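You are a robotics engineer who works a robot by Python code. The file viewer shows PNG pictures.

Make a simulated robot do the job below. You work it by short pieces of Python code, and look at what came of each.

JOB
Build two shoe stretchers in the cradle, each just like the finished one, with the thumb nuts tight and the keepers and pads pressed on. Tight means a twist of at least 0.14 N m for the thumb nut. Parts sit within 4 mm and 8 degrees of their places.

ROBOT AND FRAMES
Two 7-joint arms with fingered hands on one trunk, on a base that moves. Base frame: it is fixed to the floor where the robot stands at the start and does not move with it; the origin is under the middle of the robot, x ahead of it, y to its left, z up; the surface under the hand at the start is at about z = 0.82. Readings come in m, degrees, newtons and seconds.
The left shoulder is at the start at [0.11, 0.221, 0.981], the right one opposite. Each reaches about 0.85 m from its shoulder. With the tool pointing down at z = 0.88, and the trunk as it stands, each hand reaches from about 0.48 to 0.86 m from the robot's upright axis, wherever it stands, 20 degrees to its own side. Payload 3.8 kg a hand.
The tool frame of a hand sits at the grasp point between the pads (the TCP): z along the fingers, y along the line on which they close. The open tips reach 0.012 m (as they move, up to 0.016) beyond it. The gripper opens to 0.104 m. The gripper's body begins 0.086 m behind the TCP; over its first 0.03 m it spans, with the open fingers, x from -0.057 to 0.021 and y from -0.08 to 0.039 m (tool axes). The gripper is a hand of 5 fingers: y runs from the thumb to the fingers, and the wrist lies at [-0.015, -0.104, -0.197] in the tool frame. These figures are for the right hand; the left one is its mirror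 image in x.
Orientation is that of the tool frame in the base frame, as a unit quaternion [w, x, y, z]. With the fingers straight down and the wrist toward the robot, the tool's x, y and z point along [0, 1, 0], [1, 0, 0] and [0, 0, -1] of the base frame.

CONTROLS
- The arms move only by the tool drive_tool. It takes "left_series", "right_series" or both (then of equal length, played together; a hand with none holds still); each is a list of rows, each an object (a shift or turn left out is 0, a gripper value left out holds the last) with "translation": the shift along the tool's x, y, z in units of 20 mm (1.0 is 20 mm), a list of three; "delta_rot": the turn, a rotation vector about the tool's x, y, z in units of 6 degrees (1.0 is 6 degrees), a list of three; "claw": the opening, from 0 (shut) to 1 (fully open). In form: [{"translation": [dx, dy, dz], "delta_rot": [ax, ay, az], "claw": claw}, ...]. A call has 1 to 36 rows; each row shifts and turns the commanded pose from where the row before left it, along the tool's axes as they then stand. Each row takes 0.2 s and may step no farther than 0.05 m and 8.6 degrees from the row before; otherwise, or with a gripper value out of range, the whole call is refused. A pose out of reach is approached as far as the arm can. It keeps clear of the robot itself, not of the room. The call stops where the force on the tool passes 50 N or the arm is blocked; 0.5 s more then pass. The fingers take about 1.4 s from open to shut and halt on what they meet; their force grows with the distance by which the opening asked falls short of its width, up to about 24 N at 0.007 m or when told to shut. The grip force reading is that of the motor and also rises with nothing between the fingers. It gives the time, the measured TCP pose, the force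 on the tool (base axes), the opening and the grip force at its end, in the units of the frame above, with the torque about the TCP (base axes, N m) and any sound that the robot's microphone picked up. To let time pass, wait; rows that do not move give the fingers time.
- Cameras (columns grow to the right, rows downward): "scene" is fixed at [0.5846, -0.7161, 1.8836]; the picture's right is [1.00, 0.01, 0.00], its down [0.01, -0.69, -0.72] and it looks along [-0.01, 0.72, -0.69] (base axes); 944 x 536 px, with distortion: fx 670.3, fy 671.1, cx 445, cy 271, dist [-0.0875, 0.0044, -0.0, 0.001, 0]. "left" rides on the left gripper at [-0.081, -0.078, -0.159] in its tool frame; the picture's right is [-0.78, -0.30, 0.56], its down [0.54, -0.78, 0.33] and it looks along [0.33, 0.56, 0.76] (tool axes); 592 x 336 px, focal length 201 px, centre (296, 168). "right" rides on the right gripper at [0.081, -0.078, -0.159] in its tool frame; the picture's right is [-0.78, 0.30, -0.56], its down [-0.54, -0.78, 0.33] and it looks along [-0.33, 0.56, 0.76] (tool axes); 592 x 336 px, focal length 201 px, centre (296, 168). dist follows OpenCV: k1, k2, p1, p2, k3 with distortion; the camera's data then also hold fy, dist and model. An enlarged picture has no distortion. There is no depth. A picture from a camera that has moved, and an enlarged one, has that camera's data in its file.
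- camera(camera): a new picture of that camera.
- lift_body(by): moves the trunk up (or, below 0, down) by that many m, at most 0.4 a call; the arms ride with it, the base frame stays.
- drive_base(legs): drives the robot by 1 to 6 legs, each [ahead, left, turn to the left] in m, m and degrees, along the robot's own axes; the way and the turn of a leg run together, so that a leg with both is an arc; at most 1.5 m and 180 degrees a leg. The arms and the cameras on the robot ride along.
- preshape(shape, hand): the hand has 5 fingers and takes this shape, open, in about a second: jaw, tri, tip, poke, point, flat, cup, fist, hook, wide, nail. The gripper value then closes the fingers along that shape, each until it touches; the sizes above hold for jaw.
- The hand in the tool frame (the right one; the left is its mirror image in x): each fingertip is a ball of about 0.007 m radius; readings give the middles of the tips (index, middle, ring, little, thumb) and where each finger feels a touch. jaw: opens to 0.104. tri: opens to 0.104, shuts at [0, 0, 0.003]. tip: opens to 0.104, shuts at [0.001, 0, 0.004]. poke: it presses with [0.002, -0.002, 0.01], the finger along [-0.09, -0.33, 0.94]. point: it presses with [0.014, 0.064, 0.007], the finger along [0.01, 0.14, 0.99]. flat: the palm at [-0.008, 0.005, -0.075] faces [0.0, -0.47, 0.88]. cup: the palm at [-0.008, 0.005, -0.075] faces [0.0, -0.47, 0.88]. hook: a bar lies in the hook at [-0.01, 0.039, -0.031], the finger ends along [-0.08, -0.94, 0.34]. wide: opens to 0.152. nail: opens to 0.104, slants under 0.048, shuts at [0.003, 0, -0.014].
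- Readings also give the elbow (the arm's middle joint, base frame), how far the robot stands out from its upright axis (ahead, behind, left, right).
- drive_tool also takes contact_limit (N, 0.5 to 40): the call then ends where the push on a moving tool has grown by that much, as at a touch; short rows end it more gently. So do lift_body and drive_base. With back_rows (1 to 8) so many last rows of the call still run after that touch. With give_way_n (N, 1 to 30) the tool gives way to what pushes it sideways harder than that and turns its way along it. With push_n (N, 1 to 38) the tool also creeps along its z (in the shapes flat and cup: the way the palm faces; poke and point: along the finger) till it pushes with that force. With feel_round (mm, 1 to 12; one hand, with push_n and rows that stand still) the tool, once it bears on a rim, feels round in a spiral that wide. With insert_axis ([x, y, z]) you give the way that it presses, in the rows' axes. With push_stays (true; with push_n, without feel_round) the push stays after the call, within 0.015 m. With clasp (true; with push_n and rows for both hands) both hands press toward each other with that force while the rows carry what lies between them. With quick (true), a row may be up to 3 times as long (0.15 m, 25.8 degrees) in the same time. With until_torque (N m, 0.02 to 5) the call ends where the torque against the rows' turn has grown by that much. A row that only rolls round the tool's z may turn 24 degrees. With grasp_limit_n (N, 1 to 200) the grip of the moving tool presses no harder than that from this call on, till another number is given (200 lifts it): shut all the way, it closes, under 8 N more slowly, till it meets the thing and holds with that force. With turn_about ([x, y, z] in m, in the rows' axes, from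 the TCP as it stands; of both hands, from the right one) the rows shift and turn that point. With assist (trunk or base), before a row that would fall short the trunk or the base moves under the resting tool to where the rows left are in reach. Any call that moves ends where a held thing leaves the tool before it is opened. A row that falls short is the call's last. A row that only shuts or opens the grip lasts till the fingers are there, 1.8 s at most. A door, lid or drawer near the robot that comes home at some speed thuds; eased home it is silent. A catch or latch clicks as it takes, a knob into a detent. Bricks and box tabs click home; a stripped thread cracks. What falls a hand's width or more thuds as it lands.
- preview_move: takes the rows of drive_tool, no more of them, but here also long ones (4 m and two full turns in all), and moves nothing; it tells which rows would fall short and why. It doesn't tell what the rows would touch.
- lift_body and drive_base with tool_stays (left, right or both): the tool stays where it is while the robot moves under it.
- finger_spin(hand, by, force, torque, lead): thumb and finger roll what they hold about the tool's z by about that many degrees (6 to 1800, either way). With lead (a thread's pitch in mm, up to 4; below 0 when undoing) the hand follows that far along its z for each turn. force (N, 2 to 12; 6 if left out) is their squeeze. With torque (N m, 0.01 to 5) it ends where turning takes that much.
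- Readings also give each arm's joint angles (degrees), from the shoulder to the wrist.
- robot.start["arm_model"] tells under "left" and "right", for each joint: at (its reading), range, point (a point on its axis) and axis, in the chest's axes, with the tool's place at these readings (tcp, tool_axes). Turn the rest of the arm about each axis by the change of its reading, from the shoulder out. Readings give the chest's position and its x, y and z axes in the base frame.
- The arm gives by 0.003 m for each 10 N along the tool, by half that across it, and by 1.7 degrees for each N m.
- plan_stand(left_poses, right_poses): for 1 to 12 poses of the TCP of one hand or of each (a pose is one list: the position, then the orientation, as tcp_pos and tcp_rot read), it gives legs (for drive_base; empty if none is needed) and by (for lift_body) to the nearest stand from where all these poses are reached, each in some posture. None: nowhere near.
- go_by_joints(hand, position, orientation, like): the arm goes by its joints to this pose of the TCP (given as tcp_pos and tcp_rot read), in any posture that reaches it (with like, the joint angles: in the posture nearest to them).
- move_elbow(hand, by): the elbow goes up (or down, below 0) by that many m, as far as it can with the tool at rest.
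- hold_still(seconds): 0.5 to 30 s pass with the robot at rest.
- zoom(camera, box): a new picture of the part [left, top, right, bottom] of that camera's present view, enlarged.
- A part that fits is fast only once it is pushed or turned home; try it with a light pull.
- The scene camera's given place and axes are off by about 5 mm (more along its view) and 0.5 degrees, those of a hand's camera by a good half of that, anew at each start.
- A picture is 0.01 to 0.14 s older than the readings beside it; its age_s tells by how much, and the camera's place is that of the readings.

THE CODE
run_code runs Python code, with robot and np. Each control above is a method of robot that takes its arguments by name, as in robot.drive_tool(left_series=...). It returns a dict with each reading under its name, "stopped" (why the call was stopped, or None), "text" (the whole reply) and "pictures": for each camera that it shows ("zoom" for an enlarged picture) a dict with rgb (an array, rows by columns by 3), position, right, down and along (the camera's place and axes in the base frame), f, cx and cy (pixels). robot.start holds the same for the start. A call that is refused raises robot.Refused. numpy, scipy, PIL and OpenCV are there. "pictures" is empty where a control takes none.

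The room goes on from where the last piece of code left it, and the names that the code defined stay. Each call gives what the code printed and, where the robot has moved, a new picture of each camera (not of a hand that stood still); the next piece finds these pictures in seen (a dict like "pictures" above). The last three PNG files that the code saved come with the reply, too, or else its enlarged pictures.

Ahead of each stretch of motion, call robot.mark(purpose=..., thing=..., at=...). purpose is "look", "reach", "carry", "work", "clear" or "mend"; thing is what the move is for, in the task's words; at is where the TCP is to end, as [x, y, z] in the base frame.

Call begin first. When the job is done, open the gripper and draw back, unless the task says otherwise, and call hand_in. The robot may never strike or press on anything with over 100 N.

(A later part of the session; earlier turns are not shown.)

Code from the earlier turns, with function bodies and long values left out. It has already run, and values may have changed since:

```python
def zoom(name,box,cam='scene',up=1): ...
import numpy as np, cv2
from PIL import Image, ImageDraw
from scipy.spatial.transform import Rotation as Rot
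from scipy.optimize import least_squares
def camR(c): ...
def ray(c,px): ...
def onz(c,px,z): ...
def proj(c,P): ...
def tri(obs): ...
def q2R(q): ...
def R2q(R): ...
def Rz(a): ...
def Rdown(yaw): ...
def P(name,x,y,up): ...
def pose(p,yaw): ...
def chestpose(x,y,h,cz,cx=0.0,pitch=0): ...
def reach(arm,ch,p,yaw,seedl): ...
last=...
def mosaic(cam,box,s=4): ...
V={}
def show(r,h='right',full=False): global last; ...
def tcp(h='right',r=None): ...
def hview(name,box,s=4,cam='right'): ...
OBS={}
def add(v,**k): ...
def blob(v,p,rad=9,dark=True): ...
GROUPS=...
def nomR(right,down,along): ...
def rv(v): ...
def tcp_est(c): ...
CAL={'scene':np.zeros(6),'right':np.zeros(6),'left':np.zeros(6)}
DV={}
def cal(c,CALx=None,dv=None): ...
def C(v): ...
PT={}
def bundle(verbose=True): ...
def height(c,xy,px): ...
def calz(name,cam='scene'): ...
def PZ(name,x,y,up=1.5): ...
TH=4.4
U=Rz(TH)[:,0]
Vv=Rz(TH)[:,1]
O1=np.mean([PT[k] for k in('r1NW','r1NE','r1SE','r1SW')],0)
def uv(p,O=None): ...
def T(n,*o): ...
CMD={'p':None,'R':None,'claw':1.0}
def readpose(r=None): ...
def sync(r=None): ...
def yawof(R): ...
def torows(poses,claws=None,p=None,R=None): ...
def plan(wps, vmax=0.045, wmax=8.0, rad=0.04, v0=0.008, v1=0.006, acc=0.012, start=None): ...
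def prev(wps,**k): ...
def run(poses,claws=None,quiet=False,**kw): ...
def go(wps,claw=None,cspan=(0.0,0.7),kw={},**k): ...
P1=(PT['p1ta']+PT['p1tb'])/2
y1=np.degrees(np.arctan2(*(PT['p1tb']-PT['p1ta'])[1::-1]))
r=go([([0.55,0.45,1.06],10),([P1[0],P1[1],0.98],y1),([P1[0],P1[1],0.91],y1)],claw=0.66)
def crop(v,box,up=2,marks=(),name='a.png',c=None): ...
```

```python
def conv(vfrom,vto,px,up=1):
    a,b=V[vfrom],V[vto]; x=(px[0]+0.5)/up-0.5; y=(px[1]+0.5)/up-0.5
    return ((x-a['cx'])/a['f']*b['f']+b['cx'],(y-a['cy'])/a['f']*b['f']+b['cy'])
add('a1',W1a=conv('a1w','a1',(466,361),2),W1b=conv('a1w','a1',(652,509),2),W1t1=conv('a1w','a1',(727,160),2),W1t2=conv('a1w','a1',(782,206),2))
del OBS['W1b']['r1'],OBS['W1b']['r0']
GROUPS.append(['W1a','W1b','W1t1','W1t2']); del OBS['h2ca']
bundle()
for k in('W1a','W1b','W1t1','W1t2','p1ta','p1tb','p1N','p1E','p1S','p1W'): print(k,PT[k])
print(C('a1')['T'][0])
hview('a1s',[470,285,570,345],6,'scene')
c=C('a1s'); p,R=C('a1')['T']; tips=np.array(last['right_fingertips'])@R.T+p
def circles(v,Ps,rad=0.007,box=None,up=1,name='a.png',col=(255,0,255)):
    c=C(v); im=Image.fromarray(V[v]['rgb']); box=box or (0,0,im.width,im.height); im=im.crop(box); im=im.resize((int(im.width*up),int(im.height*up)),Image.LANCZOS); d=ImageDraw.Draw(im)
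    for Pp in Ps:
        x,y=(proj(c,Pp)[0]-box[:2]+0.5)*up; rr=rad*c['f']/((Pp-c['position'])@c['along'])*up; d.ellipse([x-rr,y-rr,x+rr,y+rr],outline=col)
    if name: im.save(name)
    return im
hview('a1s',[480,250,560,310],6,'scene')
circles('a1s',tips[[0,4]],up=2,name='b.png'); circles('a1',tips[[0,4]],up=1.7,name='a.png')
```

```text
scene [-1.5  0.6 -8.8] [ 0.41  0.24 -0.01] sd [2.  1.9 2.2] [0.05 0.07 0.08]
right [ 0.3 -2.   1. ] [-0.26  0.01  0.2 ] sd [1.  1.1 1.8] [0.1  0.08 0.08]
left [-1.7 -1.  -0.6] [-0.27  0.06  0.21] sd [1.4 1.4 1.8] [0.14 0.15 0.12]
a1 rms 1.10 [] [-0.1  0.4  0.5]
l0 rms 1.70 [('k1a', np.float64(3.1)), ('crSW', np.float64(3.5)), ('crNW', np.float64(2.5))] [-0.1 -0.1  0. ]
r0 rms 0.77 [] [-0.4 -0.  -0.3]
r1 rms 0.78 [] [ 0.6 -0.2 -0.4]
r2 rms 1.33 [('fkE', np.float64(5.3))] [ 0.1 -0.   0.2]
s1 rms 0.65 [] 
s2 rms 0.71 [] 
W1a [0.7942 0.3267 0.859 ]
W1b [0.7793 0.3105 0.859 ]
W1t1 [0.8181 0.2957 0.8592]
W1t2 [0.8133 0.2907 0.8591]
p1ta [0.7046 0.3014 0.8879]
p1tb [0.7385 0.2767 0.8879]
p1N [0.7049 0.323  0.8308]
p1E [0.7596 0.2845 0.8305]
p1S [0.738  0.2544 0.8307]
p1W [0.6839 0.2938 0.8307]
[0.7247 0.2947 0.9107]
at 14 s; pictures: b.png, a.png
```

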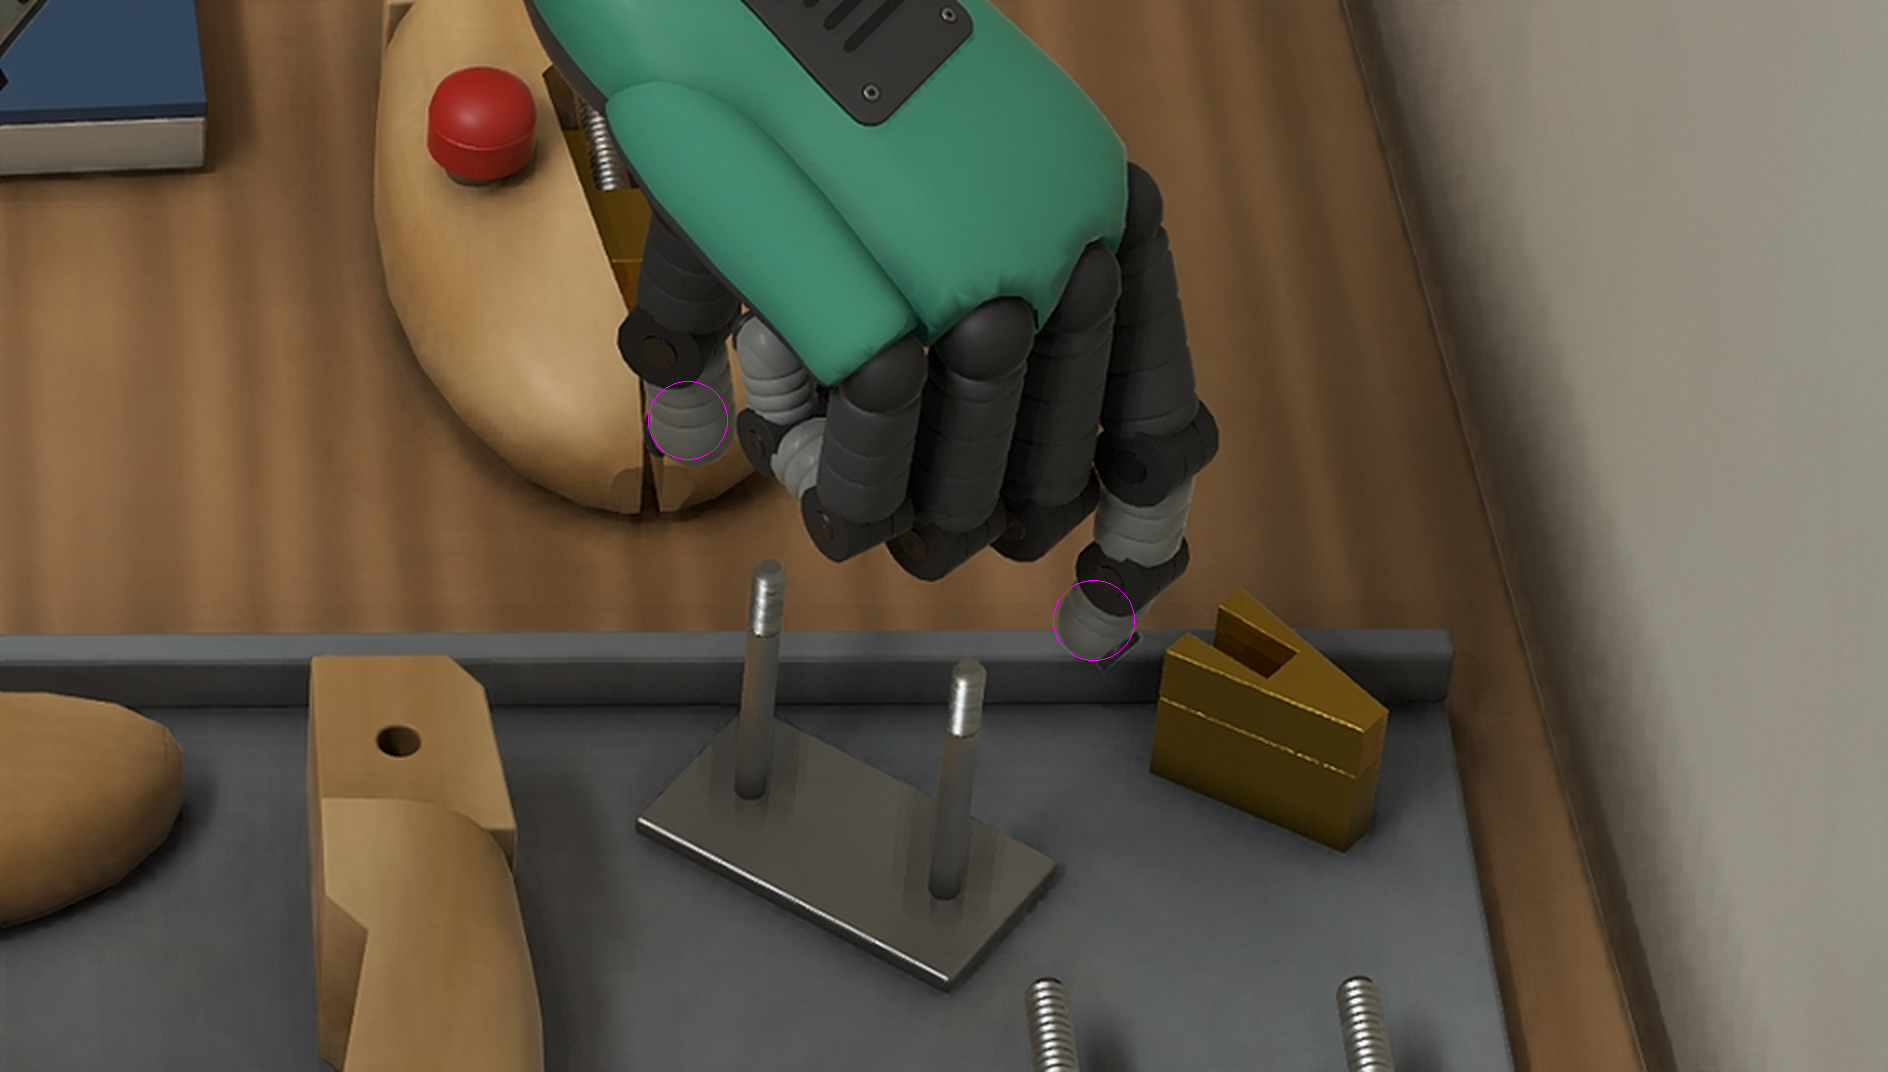

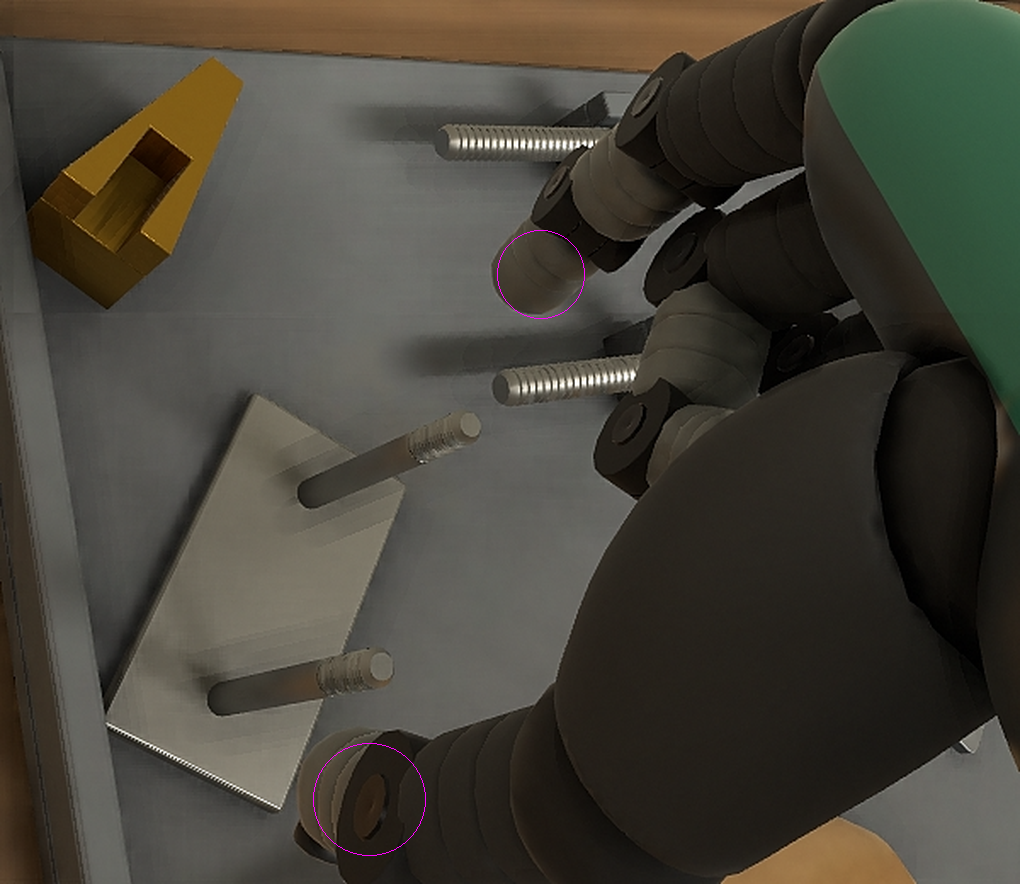

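```python
def intool(v,px,axis,val):
    c=C(v); p,R=c['T']; o,d=ray(c,px); o=R.T@(o-p); d=R.T@d; return o+d*(val-o[axis])/d[axis]
for nm,px in dict(midDIP=(630,425),midPIP=(680,255),idxDIP=(556,185),idxPIP=(645,100),thIP=(372,805)).items():
    print(nm,intool('a1',(px[0]/1.7,px[1]/1.7),0,-0.003 if nm[0]=='m' else 0.009))
KP={'P':np.diag([0.0006**2]*3+[np.radians(0.1)**2]*3)}
def skew(a): return np.array([[0,-a[2],a[1]],[a[2],0,-a[0]],[-a[1],a[0],0]])
def kf_move(pn,Rn):
    d=pn-CMD['p']; F=np.eye(6); F[:3,3:]=-skew(d); L=np.linalg.norm(d)
    KP['P']=F@KP['P']@F.T+np.diag([(0.0002+0.001*L)**2]*3+[np.radians(0.03+0.1*L)**2]*3); CMD['p'],CMD['R']=pn.copy(),Rn.copy()
def kf_meas(p,R,sp=0.00085,sr=0.1):
    e=np.r_[p-CMD['p'],cv2.Rodrigues(R@CMD['R'].T)[0].ravel()]; K=KP['P']@np.linalg.inv(KP['P']+np.diag([sp**2]*3+[np.radians(sr)**2]*3)); x=K@e
    CMD['p']=CMD['p']+x[:3]; CMD['R']=rv(x[3:])@CMD['R']; KP['P']=(np.eye(6)-K)@KP['P']; return e
def sync(r=None):
    CMD['p'],CMD['R']=readpose(r); KP['P']=np.diag([0.00085**2]*3+[np.radians(0.1)**2]*3)
def run(poses,claws=None,**kw):
    for i in range(0,len(poses),36):
        ps=poses[i:i+36]; rows=torows(ps,None if claws is None else claws[i:i+36])
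        r=robot.drive_tool(right_series=rows,**kw); show(r)
        if claws is not None:
            c=[x for x in claws[i:i+36] if x is not None]
            if c: CMD['claw']=c[-1]
        if r['stopped'] or 'push_n' in kw: sync(r)
        else:
            kf_move(*ps[-1]); e=kf_meas(*readpose(r)); print('    read-cmd mm',(e[:3]*1000).round(1),'deg',np.degrees(e[3:]).round(2))
            if np.linalg.norm(e[:3])>0.007 or np.linalg.norm(e[3:])>0.045: print('    FELL SHORT'); sync(r); r['stopped']='short'; return r
        if r['stopped']: return r
    return r
def grip(claw,n=1,**kw):
    r=robot.drive_tool(right_series=[{'claw':float(claw)}]+[{} for _ in range(n-1)],**kw); CMD['claw']=claw; show(r); print('    tips',r['right_fingertips'][0],r['right_fingertips'][4]); return r
CMD['p'],CMD['R']=C('a1')['T']; CMD['yaw']=yawof(CMD['R'])
P1=(PT['p1ta']+PT['p1tb'])/2; y1=np.degrees(np.arctan2(*(PT['p1tb']-PT['p1ta'])[1::-1]))
tgt=np.array([P1[0],P1[1],0.881])-Rdown(y1)@np.array([0.0,-0.0005,0])
r=go([(tgt+[0,0,0.012],y1),(tgt,y1)],claw=0.58,cspan=(0,1),rad=0.008,vmax=0.012)
hview('a2',[235,150,335,250],6); p,R=C('a2')['T']; circles('a2',np.array(last['right_fingertips'])[[0,4]]@R.T+p,up=1.3)
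for k,px in dict().items(): pass
print(proj(C('a2'),[PT['p1ta'],PT['p1tb']])*1.3)
```

```text
midDIP [-0.003   0.005  -0.0289]
midPIP [-0.003   0.0325 -0.0297]
idxDIP [ 0.009   0.0463 -0.0102]
idxPIP [ 0.009   0.0536 -0.0285]
thIP [ 0.009  -0.0478 -0.0181]
t 14.9 stop None | p [0.7231, 0.289, 0.8806] yaw -35.9 tilt 0.1 F [0.4, -0.8, 0.5] M [0.0, -0.01, -0.05] w 0.0597 g 0.0 q [113.8, 109.4, -111.2, 103.4, -133.1, 89.6, -81.6] elb [0.4474, 0.0664, 1.1131]
    right joints allow a turn about the tool's z of: [270.0, -70.0]
    read-cmd mm [ 1.1  0.2 -0.4] deg [-0.05  0.1   0.14]
[[445.0867 578.5121]
 [546.7876 268.8458]]
at 15 s; pictures: scene, right, a.png
```

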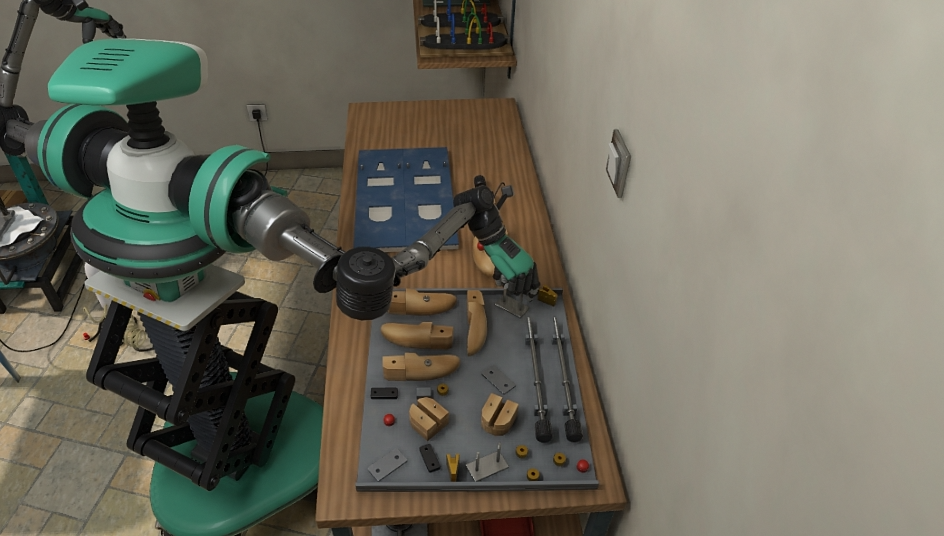

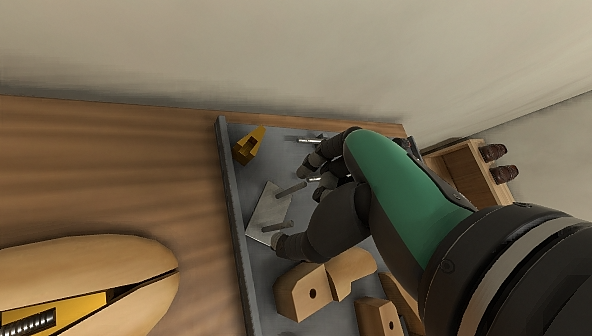

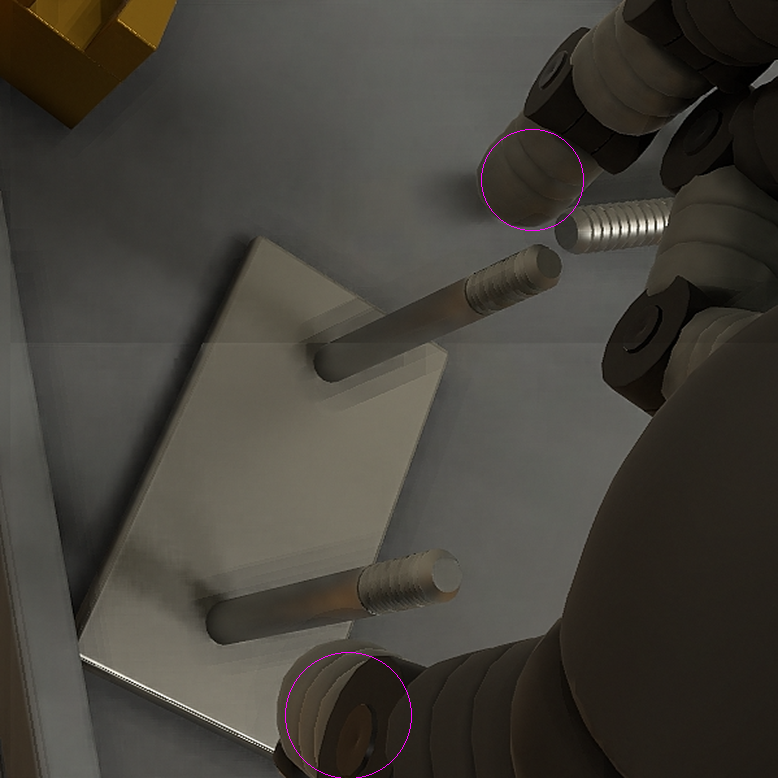

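```python
print(intool('a2',(447/1.3,575/1.3),2,-0.0072),intool('a2',(547/1.3,266/1.3),2,-0.0072))
r=grip(0.3,n=2,grasp_limit_n=12)
hview('a3',[235,150,335,250],6); p,R=C('a3')['T']; circles('a3',np.array(last['right_fingertips'])[[0,4]]@R.T+p,up=1.3)
```

```text
[-0.0006 -0.0223 -0.0072] [-0.0006  0.0195 -0.0072]
t 16.4 stop None | p [0.7231, 0.2888, 0.8808] yaw -36.0 tilt 0.2 F [0.4, 0.4, -0.2] M [0.02, 0.0, 0.0] w 0.0408 g 12.5 q [113.8, 109.4, -111.1, 103.4, -133.1, 89.6, -81.6] elb [0.4474, 0.0664, 1.1131]
    left_mean force: [-0.05, -0.19, 0.12]
    right_mean force: [0.31, 0.12, 0.17]
    right_touch: [[0.0, 0.0218, 0.0042], -, -, -, [-0.0009, -0.0248, 0.0027]]
    right joints allow a turn about the tool's z of: [270.0, -70.0]
    tips [0.0003, 0.0258, 0.0037] [0.0, -0.0302, 0.0031]
at 16 s; pictures: scene, right, a.png
```

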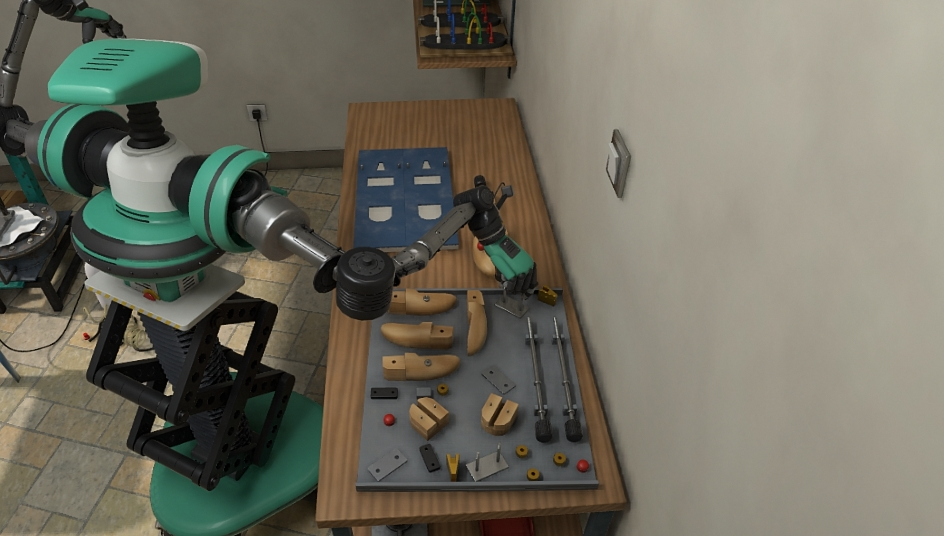

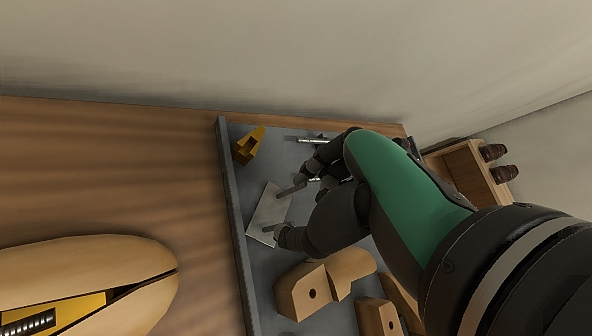

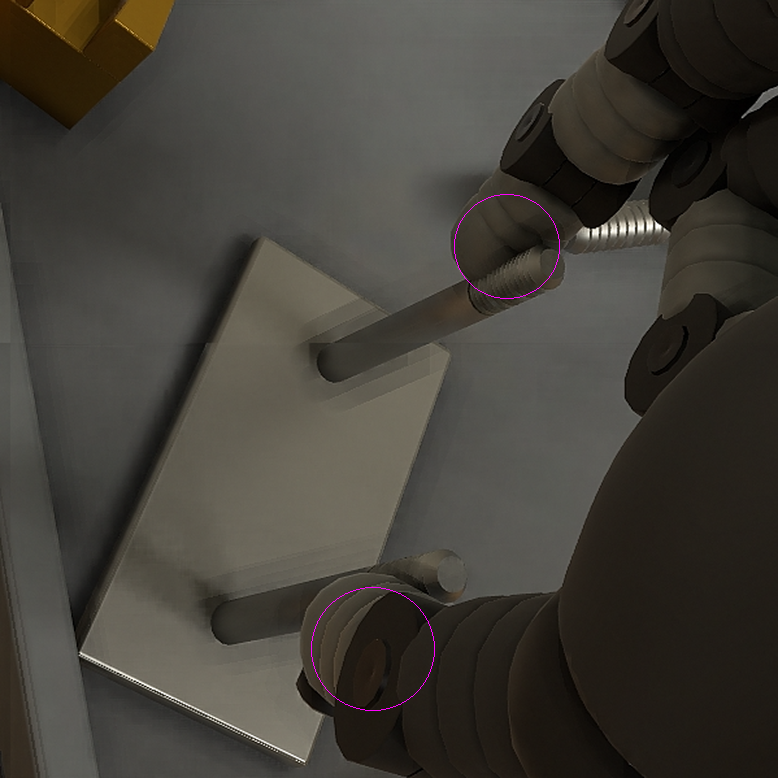

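```python
def frames():
    global O1,O2,TH,U,Vv,ZC
    a=[np.degrees(np.arctan2(*(PT[b]-PT[a_])[1::-1]))-o for a_,b,o in[('crSW','crNW',90),('crSE','crNE',90),('crSW','crSE',0),('crNW','crNE',0)]]
    TH=float(np.mean(a)); U=Rz(TH)[:,0]; Vv=Rz(TH)[:,1]
    O1=np.mean([PT[k] for k in('r1NW','r1NE','r1SE','r1SW')],0); O2=O1+U*0.1252; ZC=O1[2]; print('TH',np.round(a,2),O1,O2)
frames()
def W(slot,u,v,z): 
    O=O1 if slot==1 else O2; p=O+U*u/1000+Vv*v/1000; return np.array([p[0],p[1],z])
off=np.array([-0.0006,-0.0015,0])
tg=W(2,0,0,0.902)-Rdown(TH)@off
robot.mark(purpose='carry',thing='stud plate',at=[round(float(x),3) for x in W(2,0,0,0.888)])
wp=[(CMD['p']+[0,0,0.085],y1),(tg+[0,0,0.055],TH),(tg,TH)]
r=go(wp,rad=0.05)
hview('b1',[215,140,345,270],5); Image.fromarray(V['b1']['rgb']).save('a.png')
hview('b1s',[385,140,470,215],6,'scene'); crop('b1s',(0,0,*V['b1s']['rgb'].shape[1::-1]),1.3,name='b.png')
```

```text
TH [4.24 4.26 4.07 4.45] [0.3984 0.7345 0.8383] [0.5232 0.7437 0.8383]
t 20.8 stop None | p [0.5247, 0.7438, 0.8998] yaw 4.0 tilt 0.3 F [0.6, -0.7, -0.5] M [0.02, 0.04, -0.02] w 0.0399 g 11.8 q [104.0, 39.2, -105.7, 77.9, -120.1, 86.4, -76.5] elb [0.4622, 0.3967, 1.157]
    right_touch: [[0.0006, 0.0235, 0.0042], -, -, -, [-0.0011, -0.0245, 0.0029]]
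    right joints allow a turn about the tool's z of: [50.0, -80.0]
    read-cmd mm [ 0.  -0.7 -2.2] deg [ 0.01 -0.32 -0.28]
at 21 s; pictures: scene, right, a.png, b.png
```

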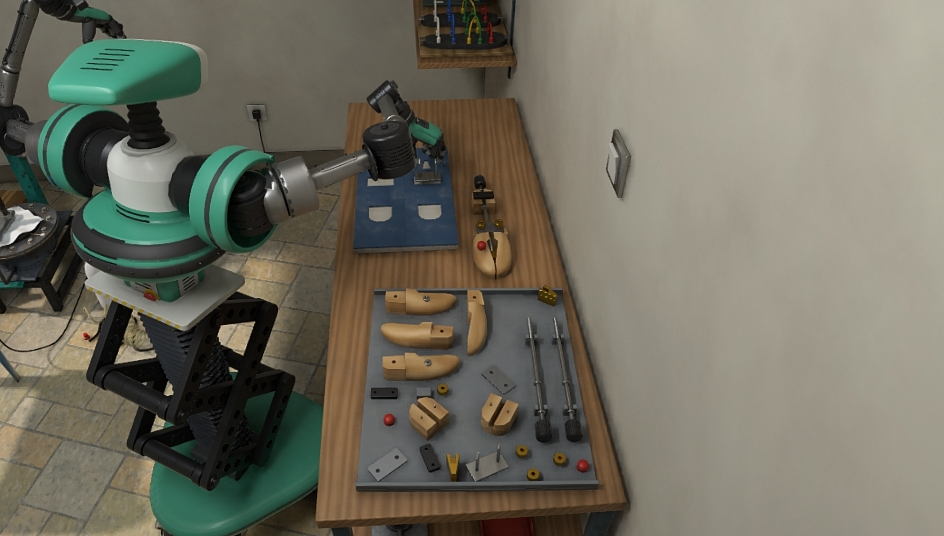

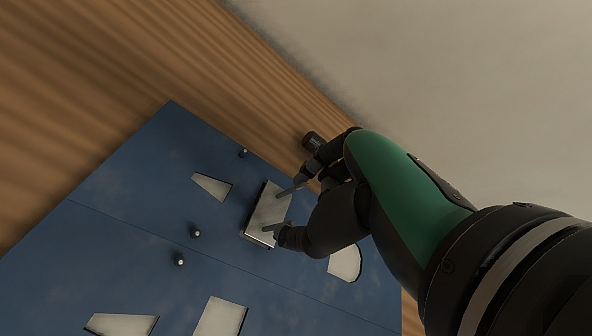

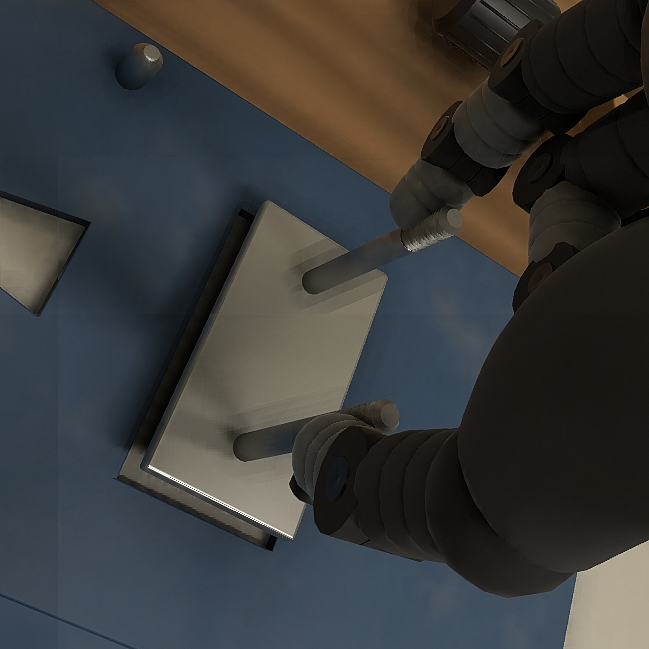

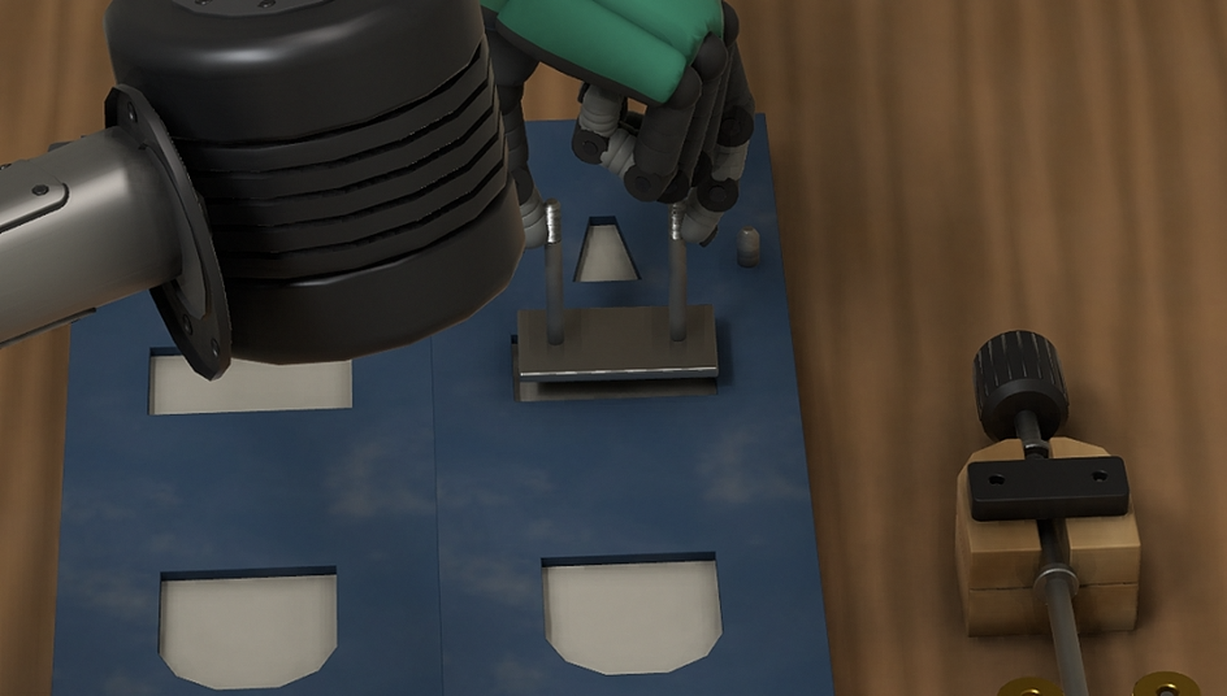

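```python
hview('b1c',[60,90,370,336],4); Image.fromarray(V['b1c']['rgb']).save('a.png')
```

```text
at 21 s; pictures: a.png
```

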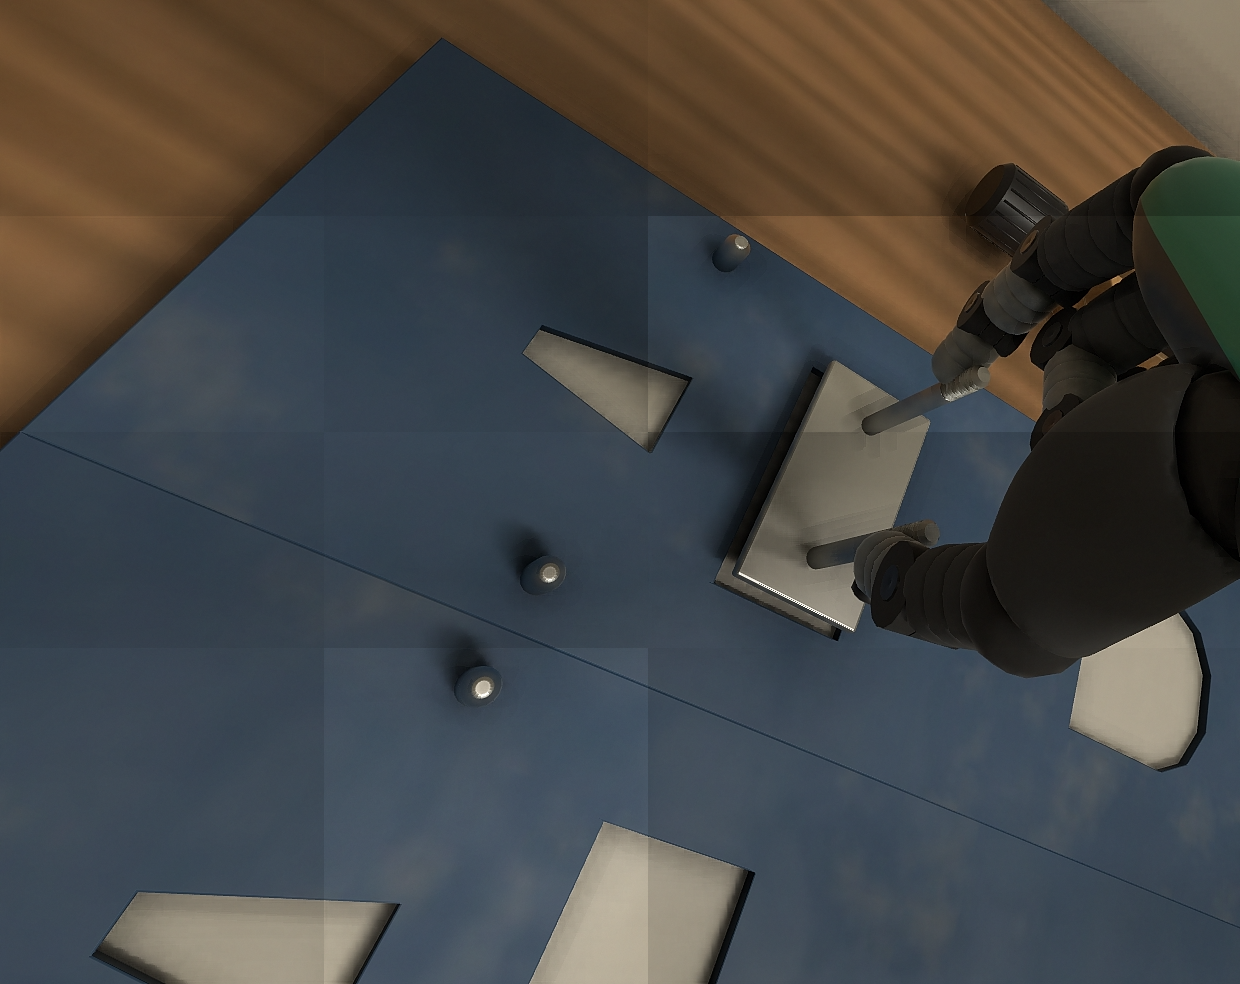

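```python
add('b1c',crNE=(442,38),w2NW=(522,353),w2NE=(541,325),w2SE=(692,378),w2SW=(650,452),r2NW=(713,583),r2SW=(838,640),r2NE=(813,366),r1NE=(603,821),r1SE=(755,873),w1NE=(137,891),w1NW=(91,957),w1SE=(401,904),h2NW=(1069,726),q_NW=conv('b1','b1c',(146,467)),q_SW=conv('b1','b1c',(293,538)),q_NE=conv('b1','b1c',(267,200)),q_SE=conv('b1','b1c',(388,277)))
add('s2',r2NE=(572,240),h2NW=(440,419),q_NW=conv('b1s','s2',(517,309),1.3),q_NE=conv('b1s','s2',(714,305),1.3),q_SW=conv('b1s','s2',(520,375),1.3),q_SE=conv('b1s','s2',(718,369),1.3))
GROUPS[11]+=['r2NE','h2NW']; OBS['fkE'].pop('r2')
add('a2',p1ta=(447/1.3,575/1.3),p1tb=(547/1.3,266/1.3),p1N=(78/1.3,656/1.3),p1E=(259/1.3,236/1.3),p1S=(448/1.3,351/1.3))
TIPO=[('a1',np.array([-0.0005,0.0414,0.004]),(537/1.7,269/1.7)),('a1',np.array([-0.001,-0.0425,0.0027]),(360/1.7,792/1.7)),('a3',np.array([0.0003,0.0258,0.0037]),(504/1.3,243/1.3)),('a3',np.array([0,-0.0302,0.0031]),(365/1.3,640/1.3))]
import inspect
def bundle(verbose=True):
    names=[n for n in OBS if len(OBS[n])>1]; hv=sorted({v for n in names for v in OBS[n] if V[v]['cam']!='scene'}); views=sorted({v for n in names for v in OBS[n]})
    P0=np.array([PT[n] if n in PT else tri([(C(v),p) for v,p in OBS[n].items()])[0] for n in names])
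    x0=np.r_[CAL['scene'],CAL['right'],CAL['left'],np.concatenate([DV.get(v,np.zeros(6)) for v in hv]),P0.ravel()]
    idx={v:[i for i,n in enumerate(names) if v in OBS[n]] for v in views}; px={v:np.array([OBS[names[i]][v] for i in idx[v]]) for v in views}
    G=[[names.index(n) for n in g if n in names] for g in GROUPS]; G=[g for g in G if len(g)>1]
    def un(x): return {'scene':x[:6],'right':x[6:12],'left':x[12:18]},{v:x[18+6*i:24+6*i] for i,v in enumerate(hv)},x[18+6*len(hv):].reshape(-1,3)
    def res(x,det=False):
        ca,dv,Pn=un(x); r=[];D={}
        for v in views:
            e=proj(cal(V[v],ca,dv.get(v)),Pn[idx[v]])-px[v]; D[v]=e; r.append(e.ravel()/(0.9 if v[0]!='l' else 1.6))
        if det: return D
        for v,t,p in TIPO:
            c=cal(V[v],ca,None); r.append((proj(c,c['T'][0]+c['T'][1]@t)[0]-p)/(c['f']/0.2*0.0008))
        r+=[ca['scene']/np.r_[0.004,0.004,0.008,[np.radians(0.5)]*3]]+[ca[k]/np.r_[[0.0025]*3,[np.radians(0.3)]*3] for k in('right','left')]
        r+=[dv[v]/np.r_[[0.0007]*3,[np.radians(0.1)]*3] for v in hv]
        r+=[(Pn[g,2]-Pn[g,2].mean())/0.0002 for g in G]
        return np.concatenate(r)
    s=least_squares(res,x0,x_scale=1e-3,loss='soft_l1',f_scale=2.5,max_nfev=25)
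    ca,dv,Pn=un(s.x); CAL.update(ca); DV.update(dv); PT.update(dict(zip(names,Pn)))
    sd=np.sqrt(np.diag(np.linalg.inv(s.jac.T@s.jac)))
    if verbose:
        for i,k in enumerate(('scene','right')): print(k,(ca[k][:3]*1000).round(1),np.degrees(ca[k][3:]).round(2),'sd',(sd[6*i:6*i+3]*1000).round(1),np.degrees(sd[6*i+3:6*i+6]).round(2))
        for v,e in res(s.x,True).items():
            n=np.linalg.norm(e,axis=1); print(v,'rms %.2f'%np.sqrt((n**2).mean()),[(names[idx[v][i]],float(round(n[i],1))) for i in np.where(n>2.5)[0]],*(((dv[v][:3]*1000).round(1),np.degrees(dv[v][3:]).round(2)) if v in dv else ()))
bundle(); frames()
def uvz(p,slot):
    d=np.array(p)-(O1 if slot==1 else O2); return np.round([d@U*1000,d@Vv*1000,(p[2]-ZC)*1000],1)
for k in('q_NW','q_NE','q_SE','q_SW','r2NW','r2NE','r2SW','w2NW','w2NE','w2SE','w2SW'): print(k,uvz(PT[k],2))
print(C('b1c')['T'][0],CMD['p'])
```

```text
scene [-1.8  0.8 -9. ] [ 0.43  0.23 -0.01] sd [1.6 1.7 1.8] [0.05 0.06 0.07]
right [-0.6 -2.4  0.5] [-0.25 -0.03  0.21] sd [0.6 0.7 1. ] [0.09 0.08 0.07]
a1 rms 1.06 [] [0.  0.3 0.6] [ 0.01 -0.08 -0.02]
a2 rms 0.36 [] [-0.2 -0.1 -0.1] [ 0.01  0.02 -0.03]
b1c rms 0.47 [] [ 0.1  0.  -0.3] [ 0.   -0.04 -0.01]
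l0 rms 1.92 [('k1a', 3.2), ('crSW', 4.0), ('crNW', 3.0)] [-0.1 -0.2  0.1] [ 0.02  0.02 -0.  ]
r0 rms 0.78 [] [-0.3  0.2 -0.3] [-0.04  0.06  0.02]
r1 rms 0.77 [] [ 0.6 -0.1 -0.4] [-0.01  0.01 -0.03]
r2 rms 0.84 [] [-0.1 -0.1  0.4] [0.   0.01 0.03]
s1 rms 0.64 []
s2 rms 0.68 []
TH [4.31 4.26 4.09 4.38] [0.3978 0.7335 0.8394] [0.5227 0.7428 0.8394]
q_NW [-32.8  18.5  11.7]
q_NE [35.  17.9 10.8]
q_SE [ 34.3 -19.6  10.7]
q_SW [-32.7 -18.6  10.7]
r2NW [-34.9  19.7  -0. ]
r2NE [34.9 19.9  0. ]
r2SW [-34.6 -19.7   0. ]
w2NW [-4.8 90.6  0. ]
w2NE [ 4.3 90.8 -0.1]
w2SE [12.  50.5  0. ]
w2SW [-12.1  50.6  -0. ]
[0.5244 0.7437 0.8997] [0.5249 0.7442 0.9006]
at 21 s; pictures: none, as the robot has not moved
```

```python
def setcmd(v):
    CMD['p'],CMD['R']=[x.copy() for x in C(v)['T']]; KP['P']=np.diag([0.0004**2]*3+[np.radians(0.06)**2]*3)
    y=yawof(CMD['R']); CMD['yaw']=y+360*round((CMD['yaw']-y)/360)
def rel(steps,claws=None,**kw):
    # steps: cumulative (du,dv,dz in mm, dyaw in degrees) in the cradle's axes, from the pose as it stands
    ps=[(CMD['p']+(U*s[0]+Vv*s[1]+np.array([0,0,s[2]]))/1000,Rz(s[3] if len(s)>3 else 0)@CMD['R']) for s in steps]
    y=CMD['yaw']; r=run(ps,claws,**kw); yy=yawof(CMD['R']); CMD['yaw']=yy+360*round((y-yy)/360); return r
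setcmd('b1c')
r=rel([(-0.6,0.3,-2,0.4),(-1,0.45,-4.5,0.6),(-1,0.45,-7,0.6),(-1,0.45,-9,0.6),(-1,0.45,-10.5,0.6),(-1,0.45,-12,0.6),(-1,0.45,-13,0.6)],contact_limit=3)
hview('b2',[215,150,335,270],5); Image.fromarray(V['b2']['rgb']).save('a.png')
```

```text
t 22.8 stop stopped in row 7 (right hand): the force on the tool changed by as much as was asked; the commanded pose now lies on the row's line, as far along as the tool got | p [0.5246, 0.7443, 0.8925] yaw 4.5 tilt 0.3 F [-0.2, 0.7, -1.0] M [-0.04, 0.04, 0.0] w 0.0399 g 11.9 q [103.2, 39.0, -105.9, 77.6, -120.5, 85.5, -76.4] elb [0.4604, 0.3997, 1.1508]
    right_touch: [[0.0002, 0.0227, 0.0041], -, -, -, [-0.0003, -0.0247, 0.0031]]
    right joints allow a turn about the tool's z of: [50.0, -80.0]
    stopped in row 7 (right hand): the force on the tool changed by as much as was asked; the commanded pose now lies on the row's line, as far along as the tool got
at 23 s; pictures: scene, right, a.png
```

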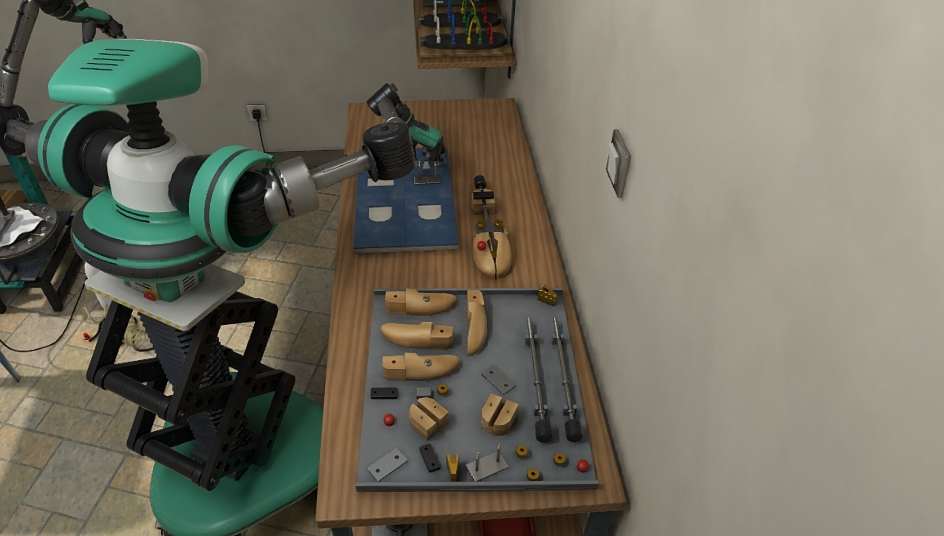

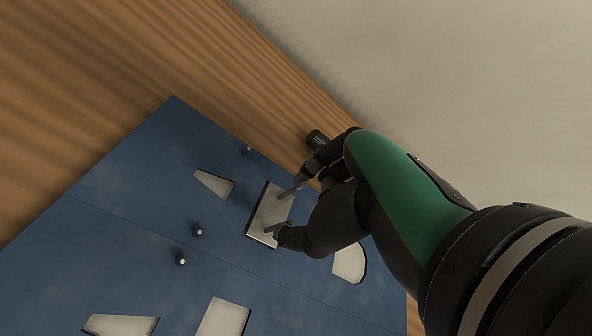

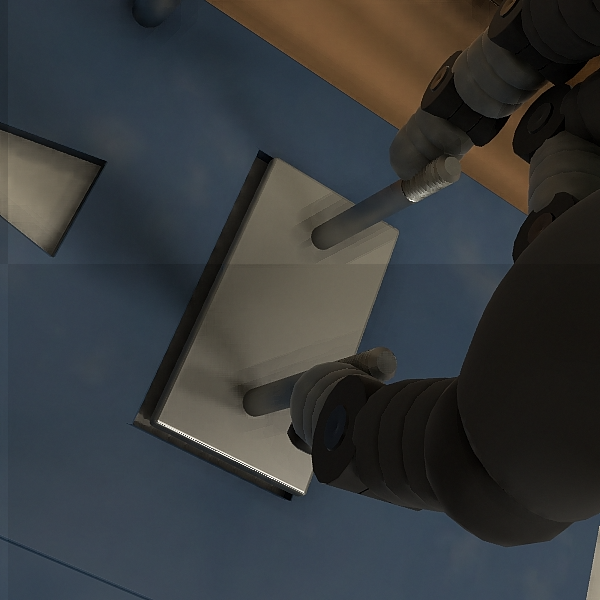

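```python
hview('b2s',[405,150,450,195],6,'scene'); print(V['b2s']['rgb'].shape)
crop('b2s',(330,80,620,260),4,name='b.png')
crop('b2',(110,130,430,520),3,name='a.png')
```

```text
(536, 944, 3)
at 23 s; pictures: b.png, a.png
```

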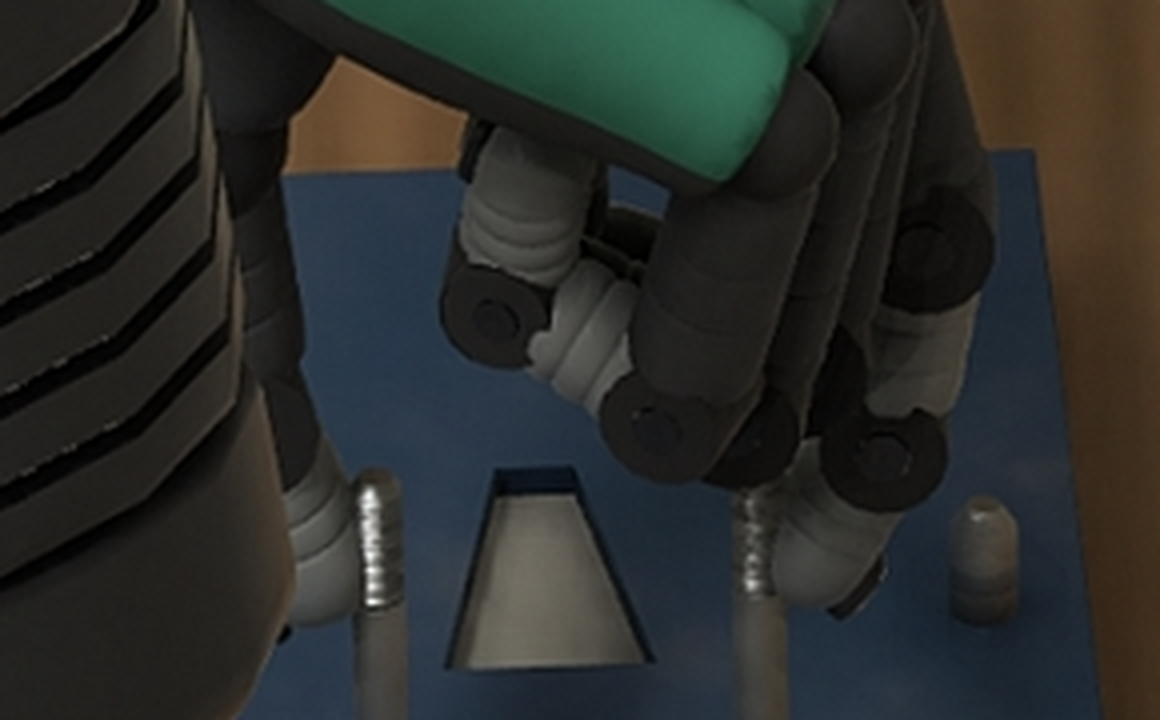

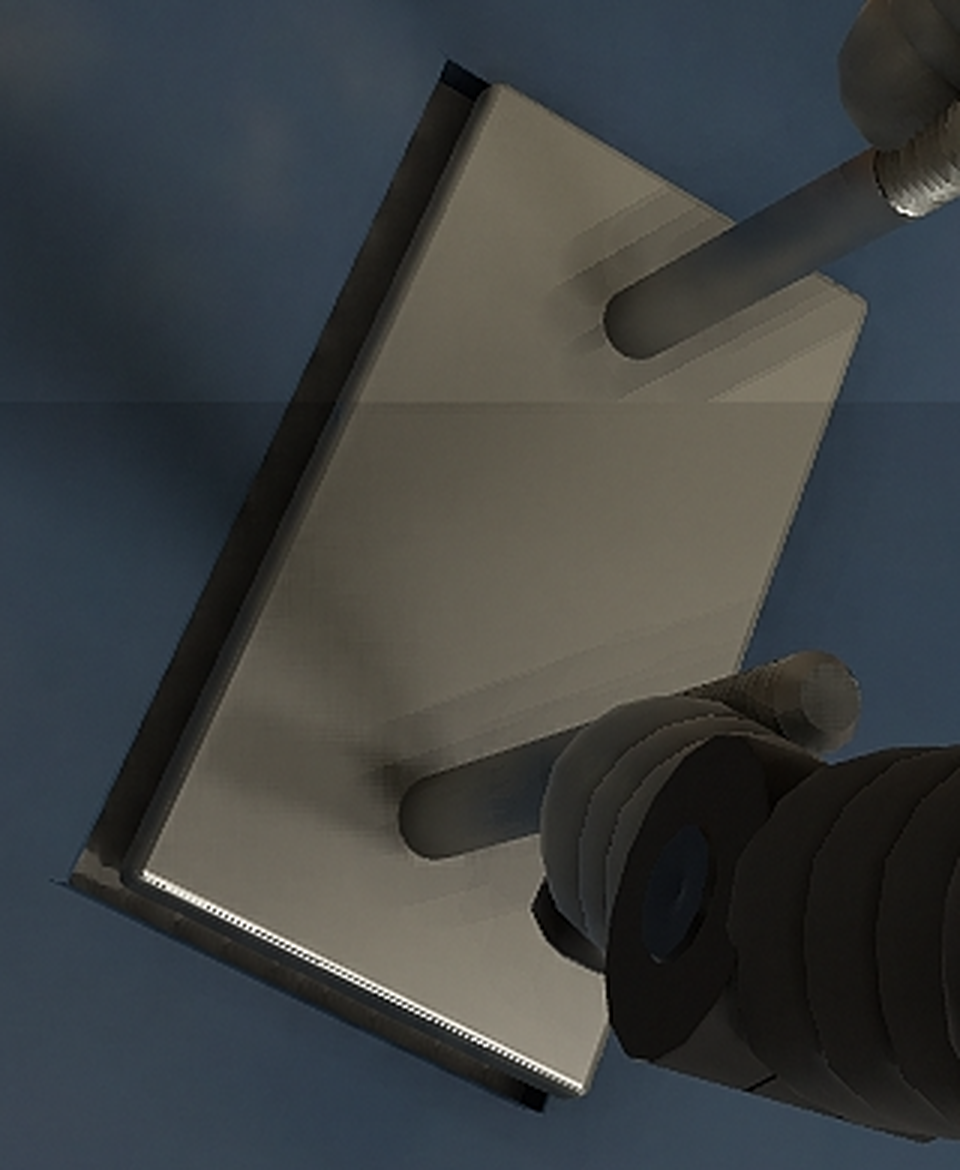

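```python
def sview(name,Pw,half=(110,80),up=4,save='b.png',marks=()):
    c0=cal(dict(robot.start['pictures']['scene'],cam='scene')); x,y=proj(c0,Pw)[0]
    hview(name,[x-70,y-40,x+70,y+40],6,'scene'); c=C(name); x,y=proj(c,Pw)[0]
    box=(int(x-half[0]),int(y-half[1]),int(x+half[0]),int(y+half[1])); V[name]['box']=box; V[name]['up']=up
    return crop(name,box,up,marks=[proj(c,m)[0] for m in marks],name=save)
def cview(name,Pw,half=(170,170),up=3,save='a.png',marks=(),s=6):
    c0=robot.camera(camera='right')['pictures']['right']; c0=cal(dict(c0,cam='right',tcp=tcp())); x,y=proj(c0,Pw)[0]
    hview(name,[x-half[0]/s,y-half[1]/s,x+half[0]/s,y+half[1]/s],s); c=C(name); x,y=proj(c,Pw)[0]
    box=(int(x-half[0]),int(y-half[1]),int(x+half[0]),int(y+half[1])); V[name]['box']=box; V[name]['up']=up
    return crop(name,box,up,marks=[proj(c,m)[0] for m in marks],name=save)
def px(name,x,y):
    b,u=V[name]['box'],V[name]['up']; return (b[0]+(x+0.5)/u-0.5,b[1]+(y+0.5)/u-0.5)
def ob(name,x,y): return (C(name),px(name,x,y))
sview('b2s',W(2,0,0,0.85),half=(130,90),up=4)
```

```text
at 23 s; pictures: b.png
```

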